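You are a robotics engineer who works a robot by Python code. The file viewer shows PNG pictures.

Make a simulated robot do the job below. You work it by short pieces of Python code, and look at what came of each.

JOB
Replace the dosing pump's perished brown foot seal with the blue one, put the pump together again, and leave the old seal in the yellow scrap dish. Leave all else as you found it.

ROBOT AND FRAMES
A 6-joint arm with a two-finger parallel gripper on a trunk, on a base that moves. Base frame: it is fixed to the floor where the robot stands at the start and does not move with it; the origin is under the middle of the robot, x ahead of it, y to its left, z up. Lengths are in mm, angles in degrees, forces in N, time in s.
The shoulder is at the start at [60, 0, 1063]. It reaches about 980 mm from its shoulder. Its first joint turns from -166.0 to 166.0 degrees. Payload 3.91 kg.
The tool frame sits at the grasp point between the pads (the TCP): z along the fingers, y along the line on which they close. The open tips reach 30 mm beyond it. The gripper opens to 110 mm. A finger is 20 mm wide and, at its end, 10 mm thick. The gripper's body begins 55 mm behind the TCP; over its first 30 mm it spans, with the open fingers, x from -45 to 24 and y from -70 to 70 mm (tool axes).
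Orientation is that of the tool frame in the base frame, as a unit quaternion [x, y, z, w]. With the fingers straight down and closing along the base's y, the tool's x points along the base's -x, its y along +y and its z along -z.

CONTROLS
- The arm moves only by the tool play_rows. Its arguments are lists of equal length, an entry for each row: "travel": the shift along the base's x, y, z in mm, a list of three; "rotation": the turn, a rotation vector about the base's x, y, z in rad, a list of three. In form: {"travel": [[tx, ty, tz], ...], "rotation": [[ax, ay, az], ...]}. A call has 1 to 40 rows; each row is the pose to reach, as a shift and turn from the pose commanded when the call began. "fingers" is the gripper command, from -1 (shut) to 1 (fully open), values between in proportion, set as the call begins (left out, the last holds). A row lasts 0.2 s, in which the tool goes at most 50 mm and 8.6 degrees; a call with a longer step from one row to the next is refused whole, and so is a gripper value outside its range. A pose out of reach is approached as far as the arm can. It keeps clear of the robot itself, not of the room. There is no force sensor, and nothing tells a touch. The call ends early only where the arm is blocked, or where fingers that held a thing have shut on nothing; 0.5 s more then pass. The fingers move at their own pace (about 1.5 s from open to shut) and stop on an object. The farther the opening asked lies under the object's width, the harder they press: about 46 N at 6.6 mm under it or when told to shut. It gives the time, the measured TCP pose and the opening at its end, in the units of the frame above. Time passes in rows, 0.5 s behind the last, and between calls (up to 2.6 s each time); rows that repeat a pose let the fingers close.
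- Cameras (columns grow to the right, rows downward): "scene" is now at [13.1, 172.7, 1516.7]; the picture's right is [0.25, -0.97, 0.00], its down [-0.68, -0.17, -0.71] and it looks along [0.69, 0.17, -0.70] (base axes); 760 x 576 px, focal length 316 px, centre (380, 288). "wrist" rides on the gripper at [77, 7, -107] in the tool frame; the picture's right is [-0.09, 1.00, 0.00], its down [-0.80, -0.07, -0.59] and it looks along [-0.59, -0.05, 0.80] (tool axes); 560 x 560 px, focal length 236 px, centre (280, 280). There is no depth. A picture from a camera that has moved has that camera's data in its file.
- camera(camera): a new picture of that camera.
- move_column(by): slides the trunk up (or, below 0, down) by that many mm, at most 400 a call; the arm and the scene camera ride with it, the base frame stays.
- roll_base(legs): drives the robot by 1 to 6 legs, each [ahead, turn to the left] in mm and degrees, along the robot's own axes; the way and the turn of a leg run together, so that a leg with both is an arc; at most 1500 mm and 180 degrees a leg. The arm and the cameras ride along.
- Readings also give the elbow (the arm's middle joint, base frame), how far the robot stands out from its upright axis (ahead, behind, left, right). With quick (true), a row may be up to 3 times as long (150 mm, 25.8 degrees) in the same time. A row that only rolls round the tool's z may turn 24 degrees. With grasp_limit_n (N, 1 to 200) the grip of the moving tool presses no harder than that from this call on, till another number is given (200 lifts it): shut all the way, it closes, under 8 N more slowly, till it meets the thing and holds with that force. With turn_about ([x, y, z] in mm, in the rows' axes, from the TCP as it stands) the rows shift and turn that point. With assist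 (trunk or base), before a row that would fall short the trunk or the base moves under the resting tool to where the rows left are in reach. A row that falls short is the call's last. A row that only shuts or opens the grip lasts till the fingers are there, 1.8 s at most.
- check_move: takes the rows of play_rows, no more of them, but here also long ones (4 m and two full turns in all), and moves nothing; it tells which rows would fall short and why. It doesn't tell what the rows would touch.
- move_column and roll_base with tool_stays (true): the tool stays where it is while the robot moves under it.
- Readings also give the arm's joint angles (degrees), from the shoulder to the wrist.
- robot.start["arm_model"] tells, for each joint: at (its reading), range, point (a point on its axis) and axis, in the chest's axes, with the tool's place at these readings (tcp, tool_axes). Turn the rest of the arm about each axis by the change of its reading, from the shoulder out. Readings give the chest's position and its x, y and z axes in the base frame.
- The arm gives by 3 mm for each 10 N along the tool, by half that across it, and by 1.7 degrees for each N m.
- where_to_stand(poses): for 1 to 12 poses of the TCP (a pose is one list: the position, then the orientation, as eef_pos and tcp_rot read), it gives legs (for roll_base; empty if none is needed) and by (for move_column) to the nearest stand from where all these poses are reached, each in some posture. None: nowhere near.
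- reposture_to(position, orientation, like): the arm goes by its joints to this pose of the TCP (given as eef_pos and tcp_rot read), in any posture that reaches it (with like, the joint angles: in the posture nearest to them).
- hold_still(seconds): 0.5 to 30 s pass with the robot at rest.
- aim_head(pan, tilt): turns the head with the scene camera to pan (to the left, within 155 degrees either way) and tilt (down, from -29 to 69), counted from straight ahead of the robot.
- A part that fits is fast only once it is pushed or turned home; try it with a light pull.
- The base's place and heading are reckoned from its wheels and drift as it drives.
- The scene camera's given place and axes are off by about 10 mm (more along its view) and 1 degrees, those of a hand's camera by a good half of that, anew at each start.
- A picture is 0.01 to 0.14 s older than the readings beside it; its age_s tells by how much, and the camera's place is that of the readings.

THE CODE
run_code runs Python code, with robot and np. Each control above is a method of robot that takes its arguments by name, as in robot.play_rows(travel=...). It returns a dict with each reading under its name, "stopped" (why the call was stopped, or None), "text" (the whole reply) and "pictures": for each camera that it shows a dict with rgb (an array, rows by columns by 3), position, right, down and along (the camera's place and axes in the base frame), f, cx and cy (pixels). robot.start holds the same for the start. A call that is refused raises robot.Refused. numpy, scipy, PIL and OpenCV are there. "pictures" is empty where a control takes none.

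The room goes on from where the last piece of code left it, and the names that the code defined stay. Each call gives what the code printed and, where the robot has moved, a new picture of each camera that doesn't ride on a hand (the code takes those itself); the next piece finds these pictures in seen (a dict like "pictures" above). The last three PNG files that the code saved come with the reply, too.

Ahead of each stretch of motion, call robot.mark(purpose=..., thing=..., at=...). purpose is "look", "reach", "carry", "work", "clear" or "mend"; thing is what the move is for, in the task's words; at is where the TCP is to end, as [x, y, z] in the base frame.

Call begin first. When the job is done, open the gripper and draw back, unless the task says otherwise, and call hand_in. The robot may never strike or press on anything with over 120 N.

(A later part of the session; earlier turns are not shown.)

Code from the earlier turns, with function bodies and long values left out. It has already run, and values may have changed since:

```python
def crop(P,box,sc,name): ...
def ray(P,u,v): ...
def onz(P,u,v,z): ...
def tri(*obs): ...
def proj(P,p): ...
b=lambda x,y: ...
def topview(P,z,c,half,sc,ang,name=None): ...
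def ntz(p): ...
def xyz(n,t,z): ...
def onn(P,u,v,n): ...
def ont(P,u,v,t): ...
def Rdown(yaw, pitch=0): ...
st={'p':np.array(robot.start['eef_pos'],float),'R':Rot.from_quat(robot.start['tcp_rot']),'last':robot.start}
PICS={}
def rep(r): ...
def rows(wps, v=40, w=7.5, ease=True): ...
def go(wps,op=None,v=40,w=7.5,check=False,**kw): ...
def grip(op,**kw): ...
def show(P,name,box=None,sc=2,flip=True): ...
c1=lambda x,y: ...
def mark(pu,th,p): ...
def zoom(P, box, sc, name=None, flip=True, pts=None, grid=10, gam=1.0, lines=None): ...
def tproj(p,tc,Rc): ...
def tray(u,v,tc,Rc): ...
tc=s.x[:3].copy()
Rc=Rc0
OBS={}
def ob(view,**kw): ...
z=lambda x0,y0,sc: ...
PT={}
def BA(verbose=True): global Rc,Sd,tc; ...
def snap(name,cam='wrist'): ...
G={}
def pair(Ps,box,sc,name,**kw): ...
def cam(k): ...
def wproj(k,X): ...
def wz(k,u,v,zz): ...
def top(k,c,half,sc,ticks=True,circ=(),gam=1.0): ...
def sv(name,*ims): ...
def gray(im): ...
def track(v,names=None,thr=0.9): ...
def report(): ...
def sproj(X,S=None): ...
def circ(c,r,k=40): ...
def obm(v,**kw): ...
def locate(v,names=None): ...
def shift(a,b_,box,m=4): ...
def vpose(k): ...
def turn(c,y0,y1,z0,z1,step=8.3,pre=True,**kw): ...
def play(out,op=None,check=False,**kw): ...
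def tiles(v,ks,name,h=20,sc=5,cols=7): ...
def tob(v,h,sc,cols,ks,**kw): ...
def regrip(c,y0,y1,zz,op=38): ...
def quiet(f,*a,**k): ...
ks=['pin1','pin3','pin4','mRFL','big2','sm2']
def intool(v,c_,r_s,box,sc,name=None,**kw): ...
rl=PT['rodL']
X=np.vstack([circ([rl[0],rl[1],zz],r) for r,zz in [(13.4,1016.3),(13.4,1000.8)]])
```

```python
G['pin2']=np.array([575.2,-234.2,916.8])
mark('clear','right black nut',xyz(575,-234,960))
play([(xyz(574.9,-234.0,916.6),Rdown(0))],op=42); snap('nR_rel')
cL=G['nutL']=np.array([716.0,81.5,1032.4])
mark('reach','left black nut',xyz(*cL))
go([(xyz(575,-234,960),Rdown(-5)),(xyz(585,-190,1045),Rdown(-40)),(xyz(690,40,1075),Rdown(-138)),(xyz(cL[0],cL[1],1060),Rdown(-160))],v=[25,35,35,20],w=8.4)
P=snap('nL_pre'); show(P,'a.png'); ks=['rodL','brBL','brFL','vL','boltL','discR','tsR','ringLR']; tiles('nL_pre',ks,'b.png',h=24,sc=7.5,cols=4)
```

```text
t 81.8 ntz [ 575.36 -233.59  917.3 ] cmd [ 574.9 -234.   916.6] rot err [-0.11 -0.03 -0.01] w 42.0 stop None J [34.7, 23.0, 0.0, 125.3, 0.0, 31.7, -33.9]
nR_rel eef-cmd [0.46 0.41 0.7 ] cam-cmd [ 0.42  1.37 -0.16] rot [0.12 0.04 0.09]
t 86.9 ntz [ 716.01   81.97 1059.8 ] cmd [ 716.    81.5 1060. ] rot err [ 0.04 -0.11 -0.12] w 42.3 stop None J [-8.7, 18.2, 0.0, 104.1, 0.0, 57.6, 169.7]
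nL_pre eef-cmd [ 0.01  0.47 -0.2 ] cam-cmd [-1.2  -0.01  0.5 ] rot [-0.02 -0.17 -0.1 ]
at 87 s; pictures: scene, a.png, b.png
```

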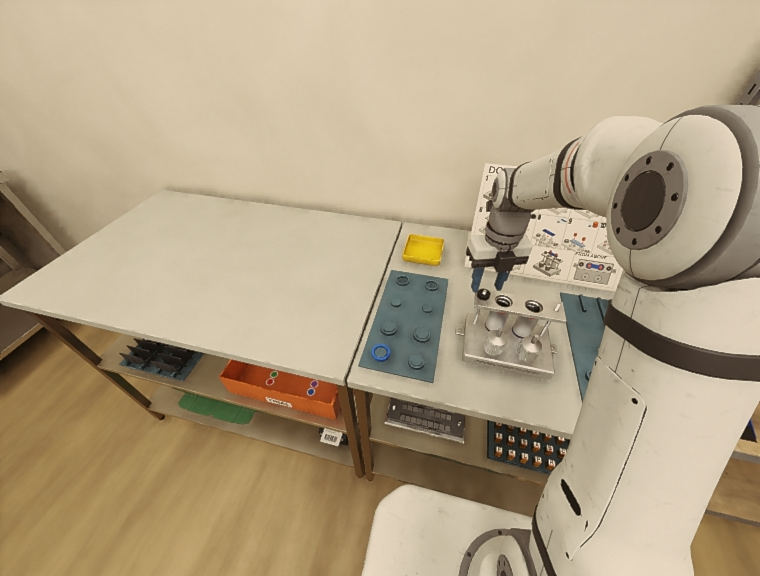

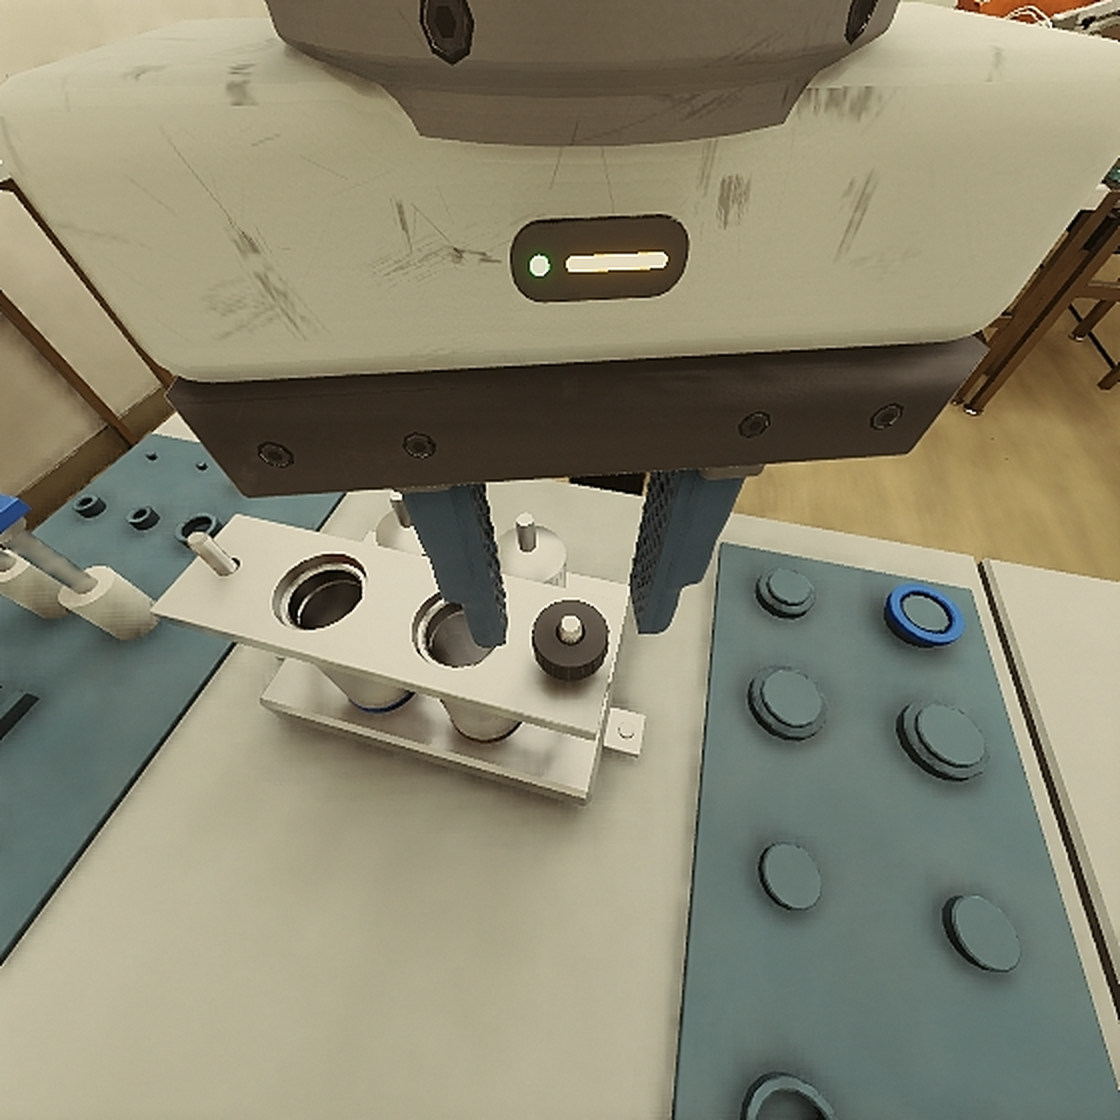

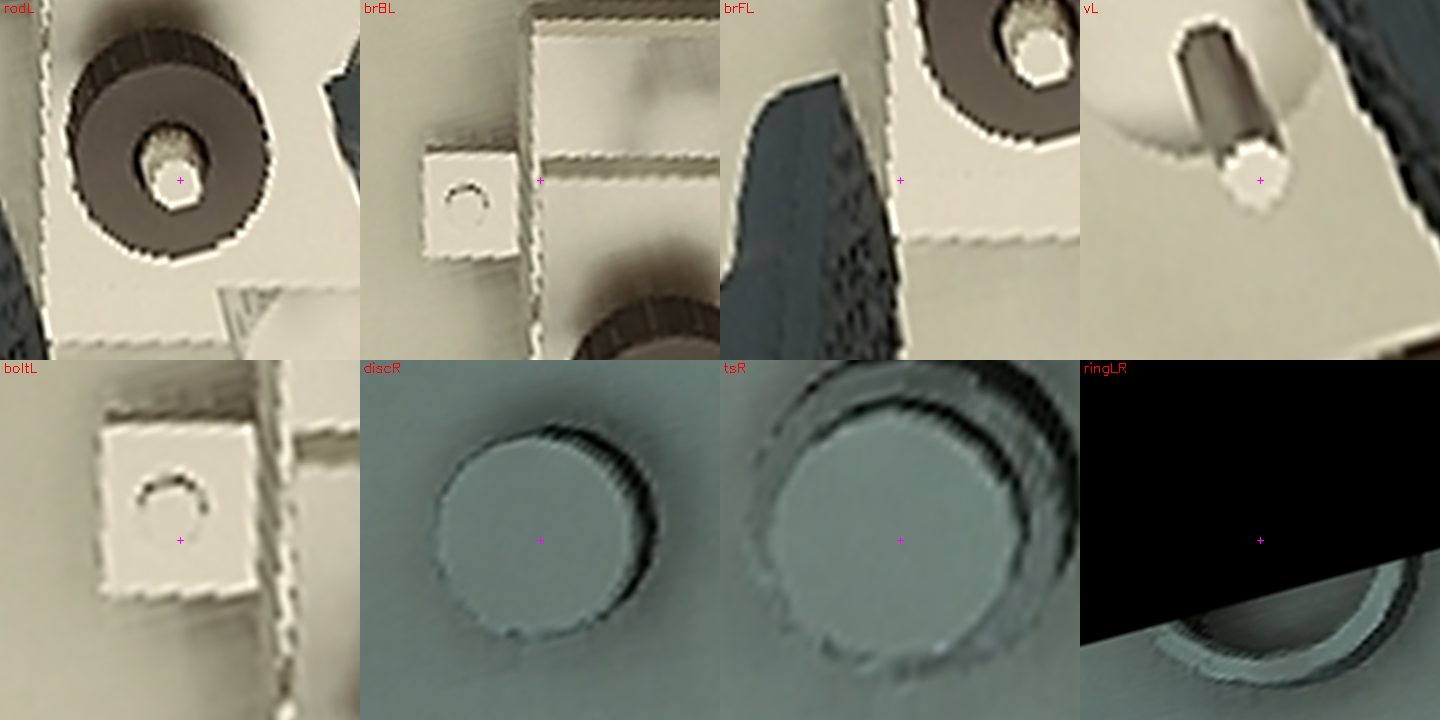

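```python
tob('nL_pre',24,7.5,4,ks,rodL=(177,183),brBL=(538,178),vL=(1255,177),boltL=(172,513),discR=(535,535),tsR=(894,535))
tob('nR_set',15,12,4,['pin1','pin3','pin4','mRFL'],pin1=(173,164),pin3=(548,161),pin4=(918,164),mRFL=(1258,176))
KEEP={'h1','h2','sheet','capL_open','y_pre','y_grip','y_up40','y_up100','y_mat','nR_pre','nR_open','nR_t90','nR_t240','nR_pin','nR_set','nL_pre','S1'}
def prune():
    for k in [k for k in OBS if k[0] not in KEEP]: OBS.pop(k)
prune(); quiet(BA,False); print(tc,PT['rodL'],PT['rodR'],PT['mRFL'],PT['pin1'],PT['discR'],cam('nL_pre')[0])
cL=G['nutL']=np.r_[PT['rodL'][:2]-0.5*(cam('nL_pre')[0]-ntz(st['p']))[:2],1032.6]; print(cL)
go([(xyz(*cL),Rdown(-160))],v=10,op=38)
grip(0); snap('nL_g0')
mark('work','left black nut',xyz(cL[0],cL[1],1040))
totL=0; zc=cL[2]
for i in range(4):
    if i: quiet(regrip,cL,180,-160,zc)
    g=f'nL_g{totL}'; quiet(snap,g); pg=quiet(locate,g); w0=st['last']['width']
    quiet(turn,cL,-160,180,zc+(1.2 if i==3 else 0),zc+(3.6 if i==3 else 1.4),step=22,pre=(i==3)); totL+=340
    e=f'nL_t{totL}'; quiet(snap,e); pe=quiet(locate,e)
    print(totL,'cmd',zc,'grip',pg,'end',pe,'rise',pe[2]-pg[2],w0,st['last']['width'],shift(g,e,(272,272,298,283)),st['last']['joint angles'][-1])
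    zc+=1.18
pair(['nL_g0',g,e],(250,265,320,335),7.5,'a.png',gam=0.7)
```

```text
[  79.43    8.91 -109.19] [ 716.03   81.47 1022.66] [ 716.42  -74.03 1022.59] [ 544.9  -152.44  883.01] [ 574.69 -181.46  890.36] [753.06 204.22 891.19] [ 715.46   81.37 1060.06]
[ 716.3    81.53 1032.6 ]
t 87.9 ntz [ 716.4    82.34 1032.7 ] cmd [ 716.3    81.53 1032.6 ] rot err [ 0.15 -0.06 -0.12] w 38.3 stop None J [-8.8, 20.1, 0.0, 105.9, 0.0, 53.8, 169.8]
t 89.1 ntz [ 716.73   81.85 1032.4 ] cmd [ 716.3    81.53 1032.6 ] rot err [ 0.15 -0.06 -0.12] w 25.2 stop None J [-8.8, 20.2, 0.0, 105.9, 0.0, 53.8, 169.7]
nL_g0 eef-cmd [ 0.43  0.32 -0.2 ] cam-cmd [-1.38  1.15  0.48] rot [ 0.06 -0.16 -0.01]
340 cmd 1032.6 grip [ 715.89   82.01 1032.73] end [ 716.04   82.28 1034.12] rise 1.3895072089424048 25.2 25.1 (0.0, 0.0, 0.97) -170.0
680 cmd 1033.78 grip [ 716.42   82.16 1032.96] end [ 716.1    81.68 1034.6 ] rise 1.6391334864017608 26.7 26.7 (0.0, 0.0, 0.96) -170.4
1020 cmd 1034.96 grip [ 716.14   81.88 1034.39] end [ 715.63   82.16 1036.28] rise 1.8899959123475583 25.8 25.1 (0.0, 0.0, 0.96) -170.1
1360 cmd 1036.14 grip [ 715.67   82.26 1036.01] end [ 715.67   81.97 1036.79] rise 0.7807956994893175 26.6 26.6 (0.0, -0.125, 0.96) -170.4
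at 119 s; pictures: scene, a.png
```

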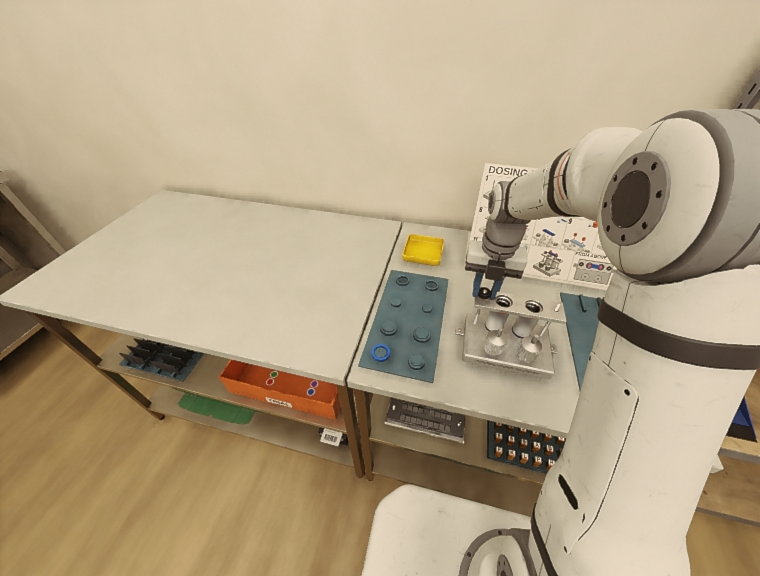

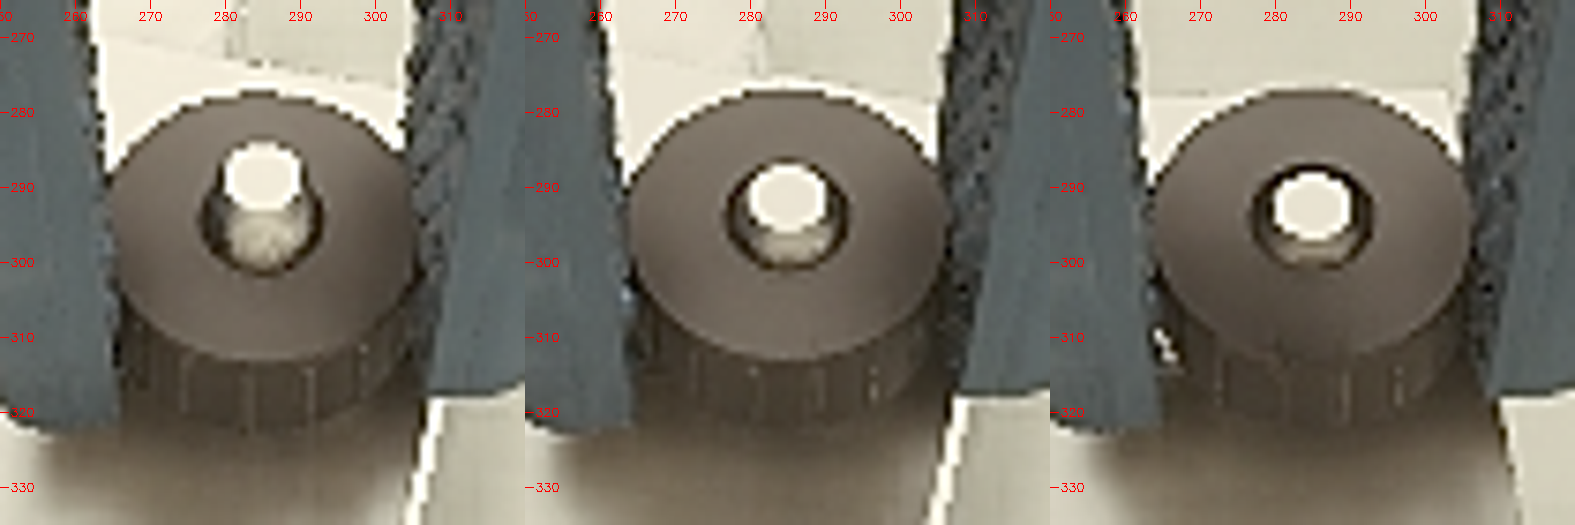

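```python
zc=1037.2
regrip(cL,180,-10,zc)
snap('nL_g1360'); pg=locate('nL_g1360')
turn(cL,-10,180,zc+1.2,zc+3.8,step=22)
snap('nL_t1550'); pe=locate('nL_t1550')
pair(['nL_t1360','nL_g1360','nL_t1550'],(250,265,320,335),7.5,'a.png',gam=0.7)
```

```text
t 120.1 ntz [ 717.14   81.32 1038.5 ] cmd [ 716.3    81.53 1037.2 ] rot err [ 0.03 -0.11 -0.01] w 37.8 stop None J [-8.8, 19.8, 0.0, 105.6, -0.1, 54.4, -170.3]
t 122.4 ntz [ 716.59   81.8  1037.3 ] cmd [ 716.3    81.53 1037.2 ] rot err [ 0.1   0.13 -0.13] w 37.8 stop None J [-8.7, 20.0, 0.0, 105.5, 0.2, 54.5, 19.6]
t 123.3 ntz [ 717.51   80.71 1037.7 ] cmd [ 716.3    81.53 1037.2 ] rot err [ 0.1   0.13 -0.24] w 25.8 stop None J [-8.7, 20.0, 0.0, 105.4, 0.2, 54.7, 19.6]
nL_g1360 eef-cmd [ 1.21 -0.83  0.5 ] cam-cmd [1.06 0.34 0.34] rot [ 0.19  0.08 -0.21]
nL_g1360 6 pts true [ 716.88   81.14 1037.21] true-cmd [ 0.58 -0.39  0.01] rot [ 0.16  0.09 -0.19]
t 125.9 ntz [ 715.75   81.65 1040.8 ] cmd [ 716.3    81.53 1041.  ] rot err [-0.09 -0.14  0.13] w 25.1 stop None J [-8.8, 19.6, 0.0, 105.5, -0.2, 54.8, -170.4]
nL_t1550 eef-cmd [-0.55  0.12 -0.2 ] cam-cmd [-1.63  1.18 -0.54] rot [-0.13 -0.25  0.23]
nL_t1550 3 pts true [ 715.25   82.15 1040.72] true-cmd [-1.05  0.62 -0.28] rot [-0.16 -0.23  0.14]
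at 126 s; pictures: scene, a.png
```

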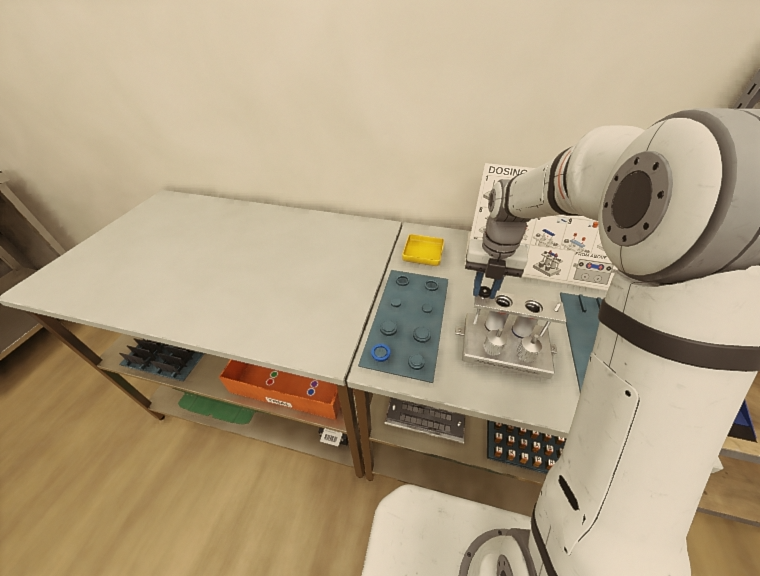

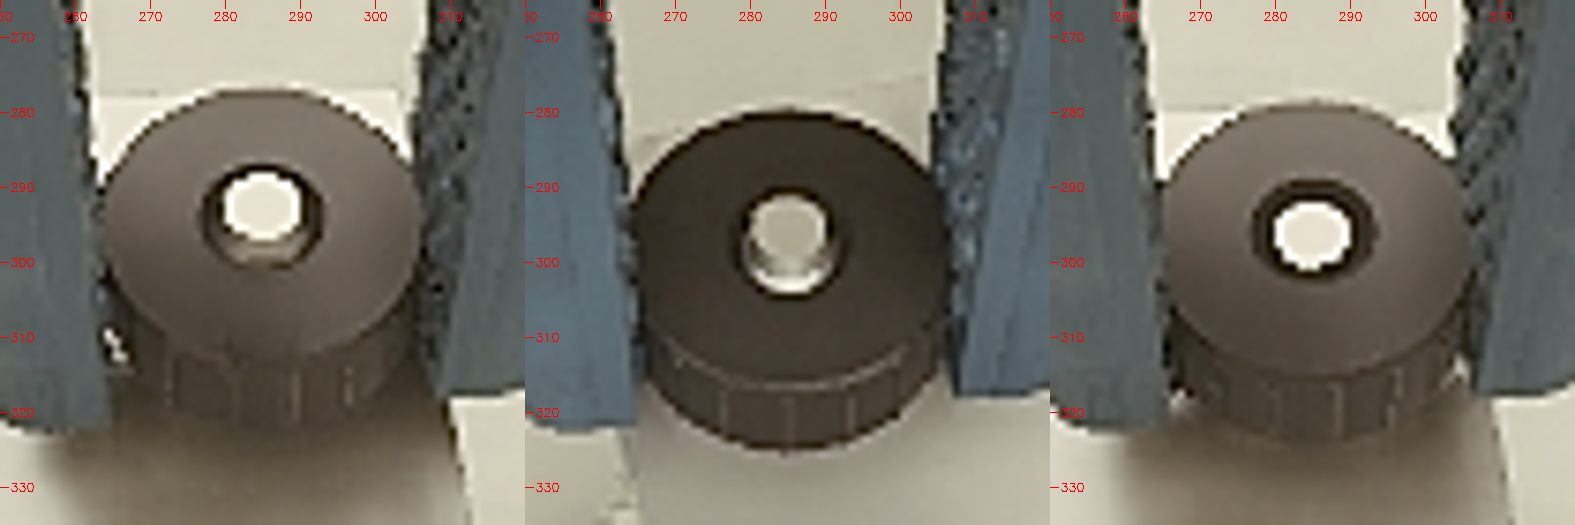

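```python
p1=np.array([575.2,-181.1,916.8])
mark('carry','left black nut',xyz(*p1))
go([(xyz(cL[0],cL[1],1064),Rdown(180)),(xyz(680,10,1072),Rdown(130)),(xyz(590,-160,1035),Rdown(35)),(xyz(p1[0],p1[1],955),Rdown(0)),(xyz(p1[0],p1[1],932),Rdown(0))],v=[7,35,35,30,16],w=8.4)
P=snap('nL_pin'); locate('nL_pin'); print(shift('nR_pin','nL_pin',(270,272,300,328))); show(P,'a.png',(150,200,560,420),3.5)
tiles('nL_pin',['pin3','pin4','mRFL','big1'],'c.png',h=15,sc=12,cols=4)
```

```text
t 132.1 ntz [ 575.44 -180.31  932.8 ] cmd [ 575.2 -181.1  932. ] rot err [0.12 0.5  0.24] w 25.0 stop None J [28.2, 18.5, 0.0, 129.1, 0.1, 32.8, -27.8]
nL_pin eef-cmd [0.24 0.79 0.8 ] cam-cmd [1.08 1.91 0.6 ] rot [0.21 0.44 0.38]
nL_pin too few []
(0.125, 0.75, 0.95)
at 132 s; pictures: scene, a.png, c.png
```

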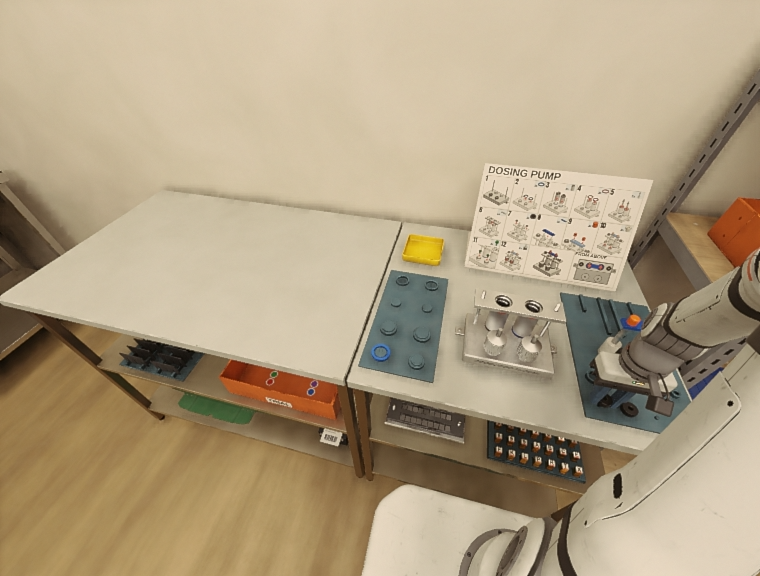

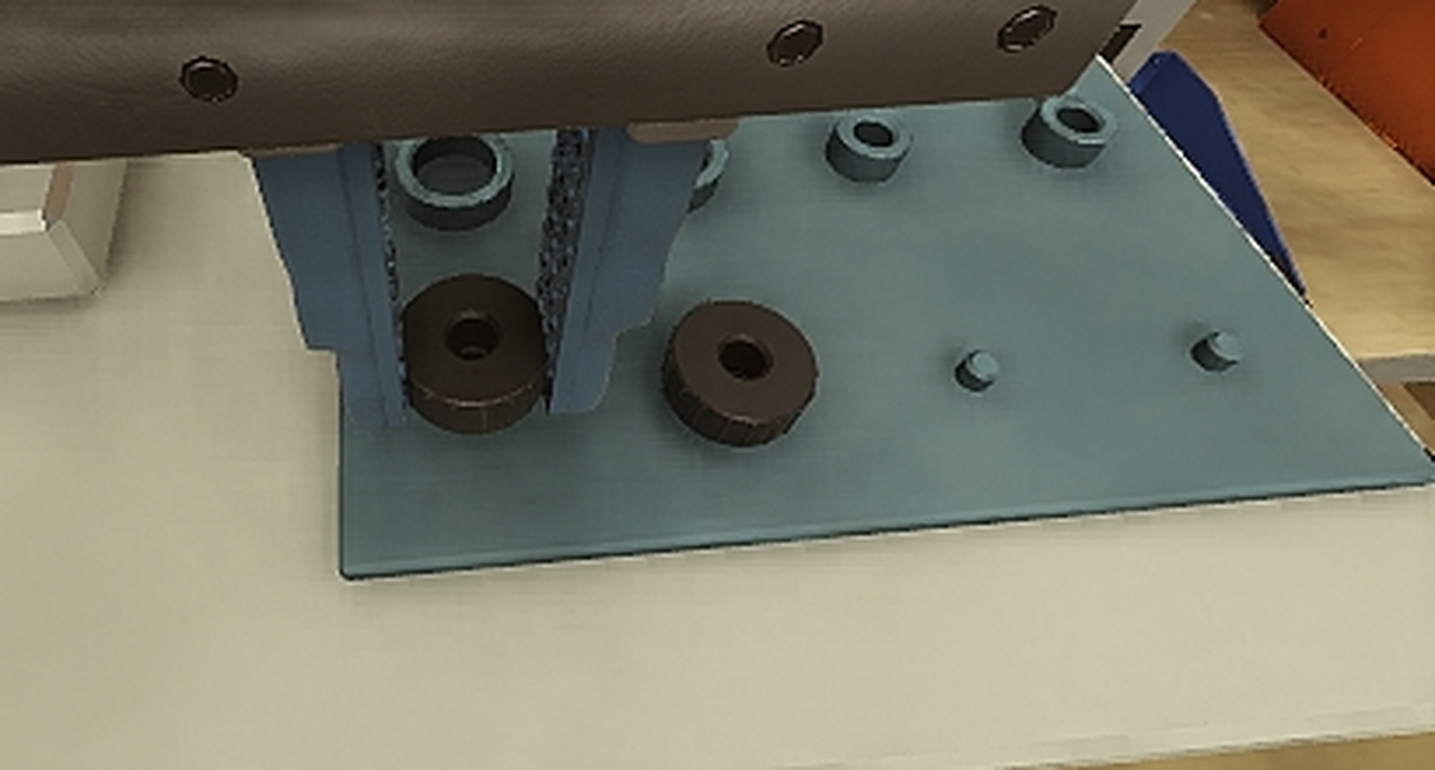

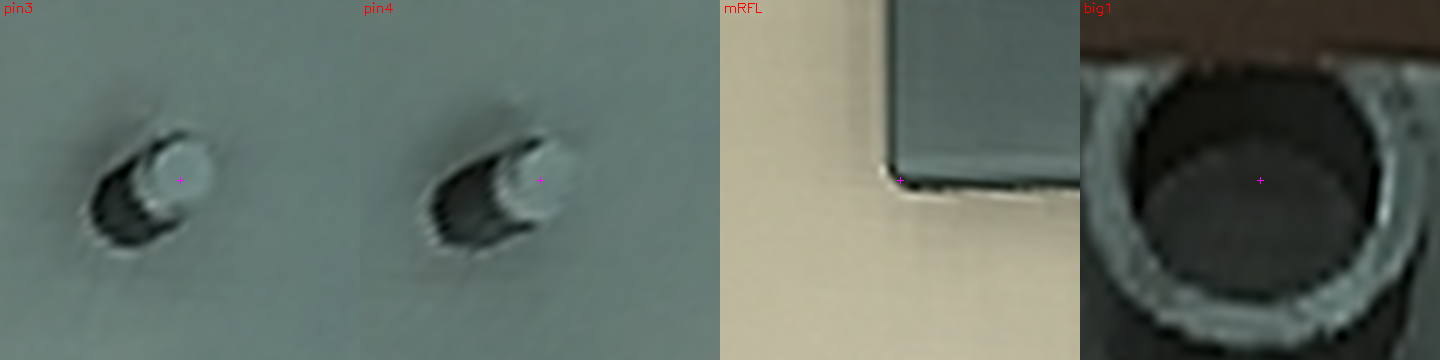

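```python
G['pin1']=np.array([575.1,-181.7,916.6])
go([(xyz(575.1,-181.7,925),Rdown(0)),(xyz(*G['pin1']),Rdown(0))],v=[5,3])
P=snap('nL_set'); print(vpose('nL_set')[0],shift('nL_pin','nL_set',(270,272,300,328)))
if vpose('nL_set')[0][2]<919:
    mark('clear','left black nut',xyz(575,-181.7,960))
    grip(42); snap('nL_rel')
    mark('reach','bridge plate',xyz(716,3.7,1060))
    go([(xyz(575,-181.7,960),Rdown(-3)),(xyz(590,-150,1050),Rdown(-30))],v=[25,35],w=8.4,op=50) if False else None
    out=rows([(xyz(575,-181.7,960),Rdown(-3))],v=25); play(out)
    go([(xyz(590,-150,1050),Rdown(-30)),(xyz(700,-15,1072),Rdown(-82)),(xyz(716,3.7,1055),Rdown(-90))],v=[35,35,18],w=8.4,op=80)
    P=snap('br_pre'); locate('br_pre'); show(P,'a.png'); sv('b.png',top('br_pre',[716,4,1001],(45,105),7))
```

```text
t 133.4 ntz [ 575.16 -181.84  916.2 ] cmd [ 575.1 -181.7  916.6] rot err [0.12 0.5  0.24] w 25.0 stop None J [28.4, 20.6, 0.0, 129.6, 0.1, 30.3, -28.0]
nL_set eef-cmd [ 0.06 -0.14 -0.4 ] cam-cmd [-0.62 -0.02  0.57] rot [0.33 0.37 0.29]
[ 574.89 -181.73  916.73] (0.0, 0.0, 0.96)
t 134.2 ntz [ 574.75 -181.76  915.8 ] cmd [ 575.1 -181.7  916.6] rot err [ 0.01  0.47 -0.23] w 42.1 stop None J [28.5, 20.6, 0.0, 129.7, 0.1, 30.2, -27.6]
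nL_rel eef-cmd [-0.35 -0.06 -0.8 ] cam-cmd [-0.3  -0.31  0.02] rot [ 0.36  0.41 -0.13]
t 135.5 ntz [ 575.71 -180.66  960.3 ] cmd [ 575.  -181.7  960. ] rot err [0.05 0.36 0.3 ] w 42.1 stop None J [28.3, 15.1, 0.0, 128.0, 0.1, 37.2, -24.8]
t 138.8 ntz [ 715.58    4.08 1055.  ] cmd [ 716.     3.7 1055. ] rot err [0.32 0.07 0.18] w 79.9 stop None J [0.4, 17.8, 0.0, 105.6, 0.4, 56.6, 90.0]
br_pre eef-cmd [-0.42  0.38  0.  ] cam-cmd [-2.01  0.67 -1.24] rot [0.34 0.05 0.24]
br_pre too few ['mRBL']
at 139 s; pictures: scene, a.png, b.png
```

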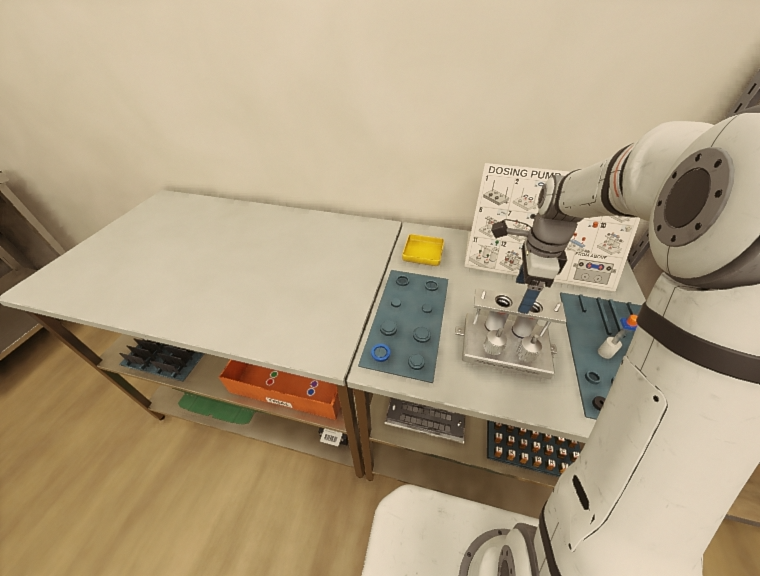

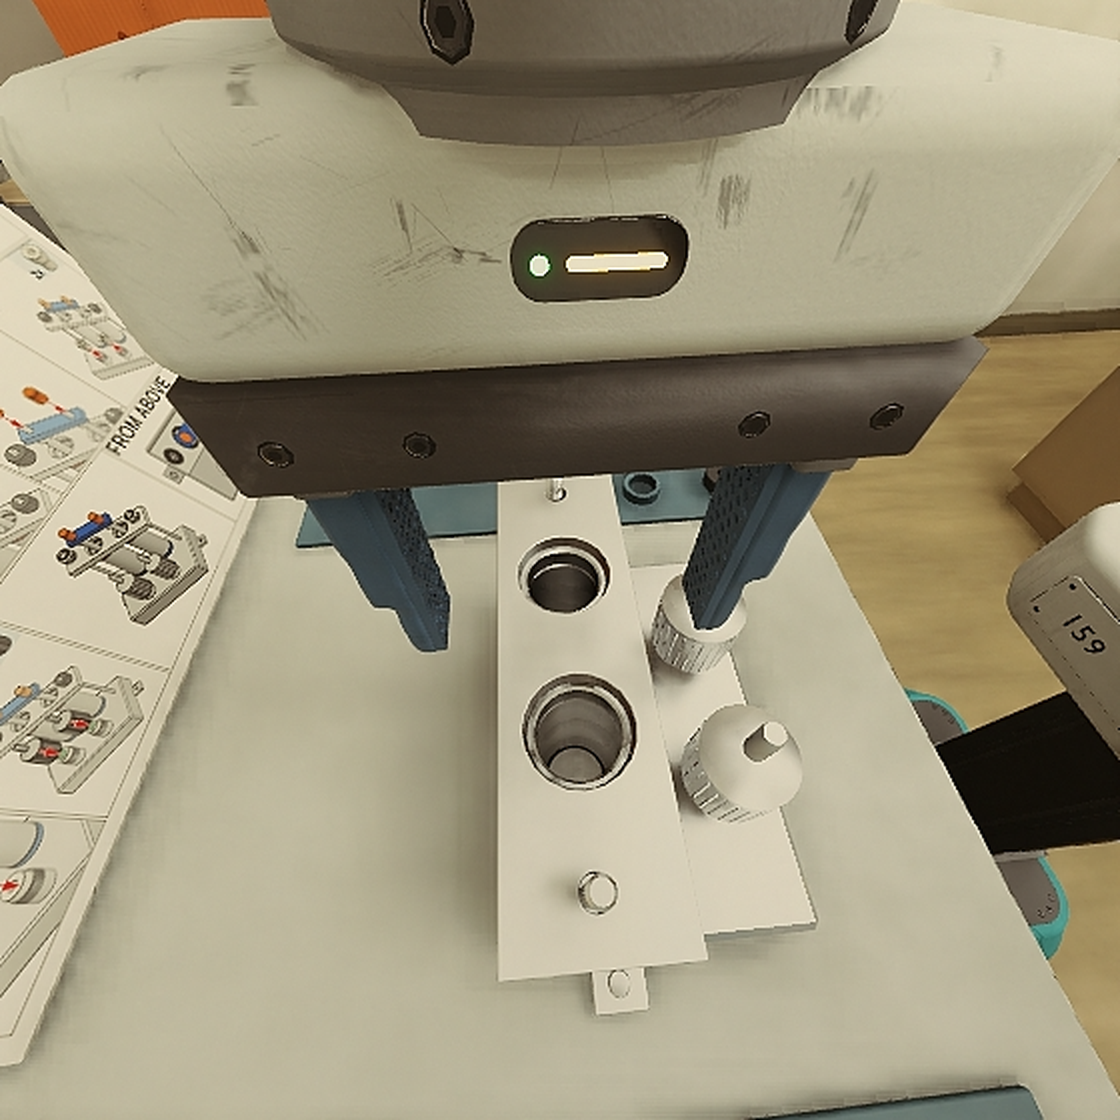

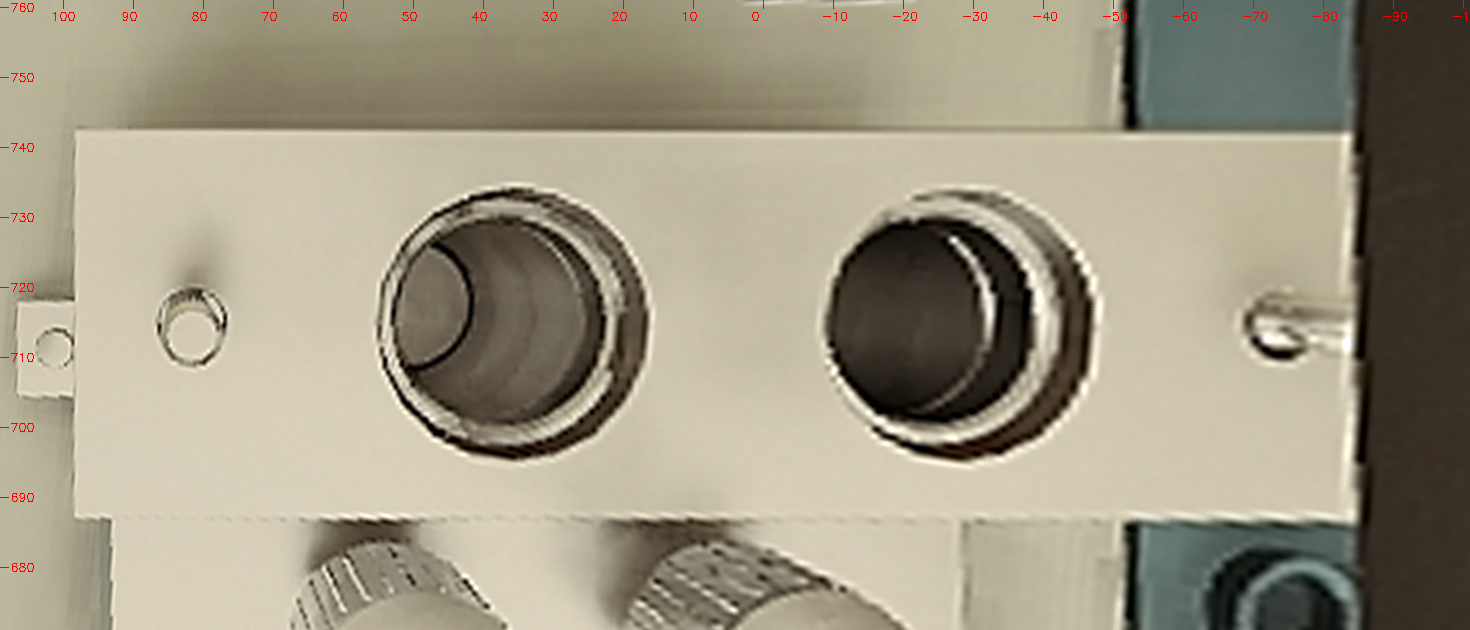

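```python
ks=['rodL','boltL','vL','baseFL','mRBL','big1','brFL','brBL']; tiles('br_pre',ks,'c.png',h=18,sc=10,cols=4)
G['br']=np.array([716.2,3.6,1019.5]); RB=Rdown(-90)
mark('reach','bridge plate',xyz(*G['br']))
go([(xyz(*G['br']),RB)],v=12,op=72)
grip(0,grasp_limit_n=40); snap('br_grip')
if 52<st['last']['width']<58:
    mark('work','bridge plate',xyz(*(G['br']+[0,0,14])))
    go([(xyz(*(G['br']+[0,0,14])),RB)],v=3.5); snap('br_up14')
    pair(['br_grip','br_up14'],(200,220,400,530),3.6,'a.png',grid=20)
    Sx=snap('S','scene'); zoom(Sx,(460,250,590,380),8,'b.png',flip=False)
```

```text
t 139.7 ntz [ 718.17    4.41 1020.8 ] cmd [ 716.2    3.6 1019.5] rot err [0.32 0.07 0.18] w 71.9 stop None J [0.4, 20.3, 0.0, 107.9, 0.4, 51.8, 89.9]
t 140.7 ntz [ 716.26    3.87 1019.8 ] cmd [ 716.2    3.6 1019.5] rot err [0.32 0.07 0.18] w 55.4 stop None J [0.4, 20.3, 0.0, 108.0, 0.4, 51.7, 89.9]
br_grip eef-cmd [0.06 0.27 0.3 ] cam-cmd [-1.    0.13  0.73] rot [0.37 0.04 0.22]
t 141.8 ntz [ 715.85    4.18 1032.8 ] cmd [ 716.2    3.6 1033.5] rot err [0.32 0.07 0.28] w 55.4 stop None J [0.4, 19.1, 0.0, 107.3, 0.4, 53.5, 89.9]
br_up14 eef-cmd [-0.35  0.58 -0.7 ] cam-cmd [-1.99 -0.14  0.74] rot [0.36 0.02 0.28]
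at 142 s; pictures: scene, c.png, a.png, b.png
```

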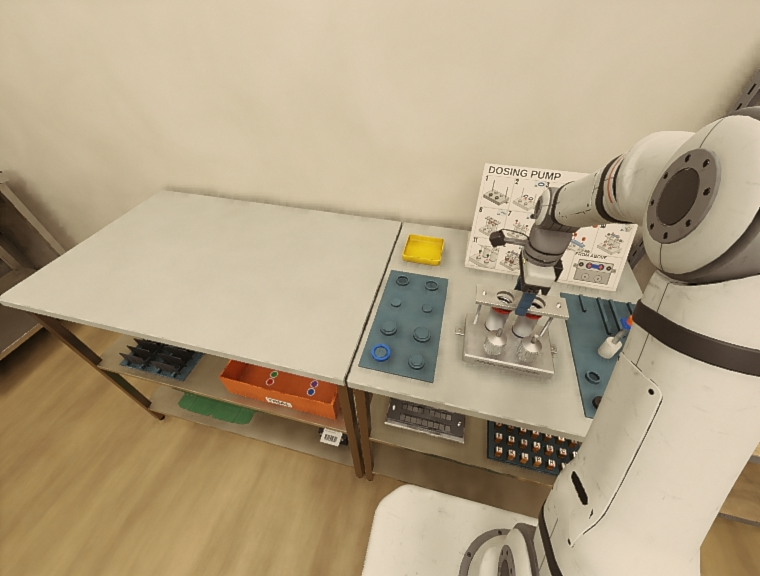

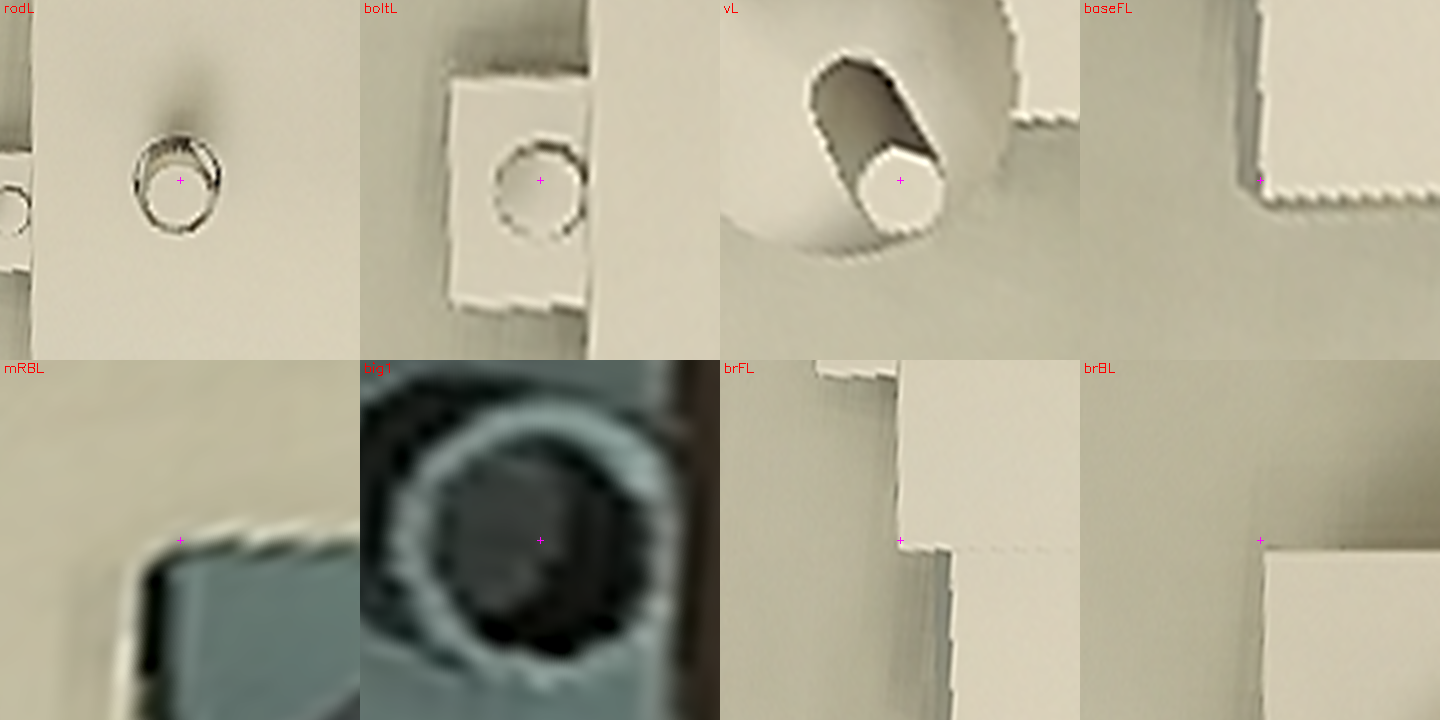

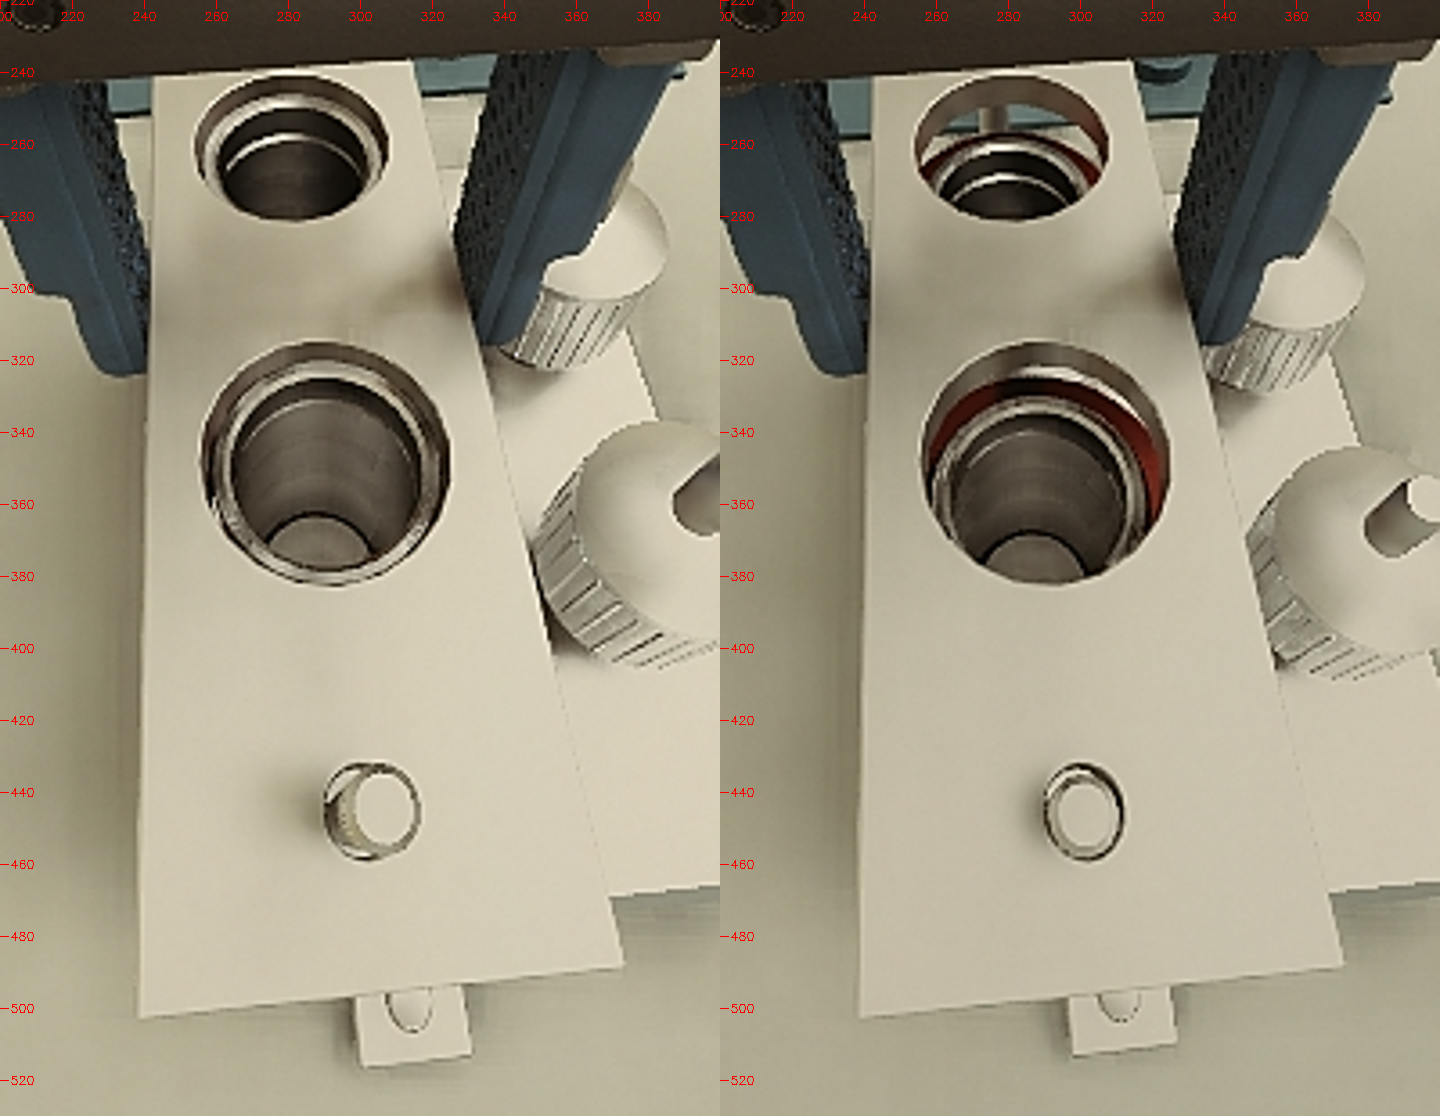

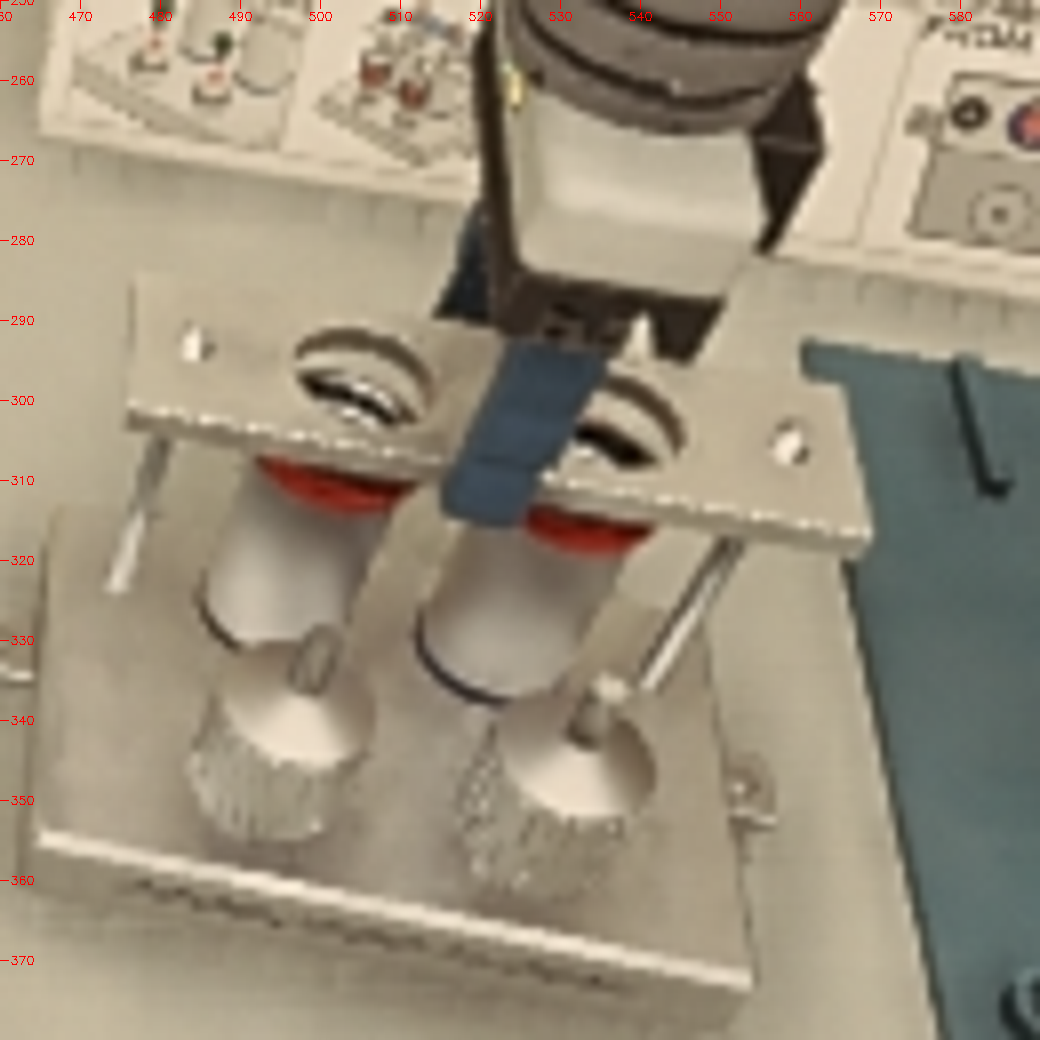

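```python
tob('br_pre',18,10,4,ks,rodL=(178,196),boltL=(540,191),vL=(901,192),baseFL=(1263,200)); KEEP.add('br_pre'); locate('br_pre')
print(wproj('y_mat',PT['brBR']-np.array([[0,0,0],[0,0,8],[0,0,10]])),PT['r1n'],PT['r2f'])
go([(xyz(*(G['br']+[0,0,35])),RB)],v=5); snap('br_up35')
G['br_mat']=np.array([860,-223,921.])
mark('carry','bridge plate',xyz(*G['br_mat']))
go([(xyz(730,0,1075),RB),(xyz(835,-100,1070),RB),(xyz(860,-205,1015),RB),(xyz(860,-223,965),RB),(xyz(860,-223,930),RB)],v=[20,35,35,30,18])
P=snap('br_rail'); show(P,'a.png'); pair(['br_up14','br_up35'],(200,220,400,530),3.6,'b.png',grid=20)
```

```text
br_pre 5 pts true [ 716.54    3.9  1054.69] true-cmd [ 0.54  0.2  -0.31] rot [0.35 0.04 0.14]
[[ 46.36 288.94]
 [ 55.3  295.09]
 [ 57.43 296.56]] [ 842.69 -199.73  893.83] [ 901.74 -245.78  893.89]
t 143.2 ntz [ 716.12    3.83 1053.2 ] cmd [ 716.2    3.6 1054.5] rot err [0.32 0.07 0.18] w 55.4 stop None J [0.5, 17.8, 0.0, 105.7, 0.4, 56.6, 89.9]
br_up35 eef-cmd [-0.08  0.23 -1.3 ] cam-cmd [-0.85  0.19 -1.09] rot [0.53 0.11 0.19]
t 147.4 ntz [ 861.63 -222.8   930.3 ] cmd [ 860. -223.  930.] rot err [0.32 0.07 0.18] w 55.4 stop None J [20.3, 50.3, 0.0, 70.0, 0.3, 59.9, 70.2]
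br_rail eef-cmd [1.63 0.2  0.3 ] cam-cmd [-0.33  0.72  0.12] rot [0.38 0.11 0.07]
at 147 s; pictures: scene, a.png, b.png
```

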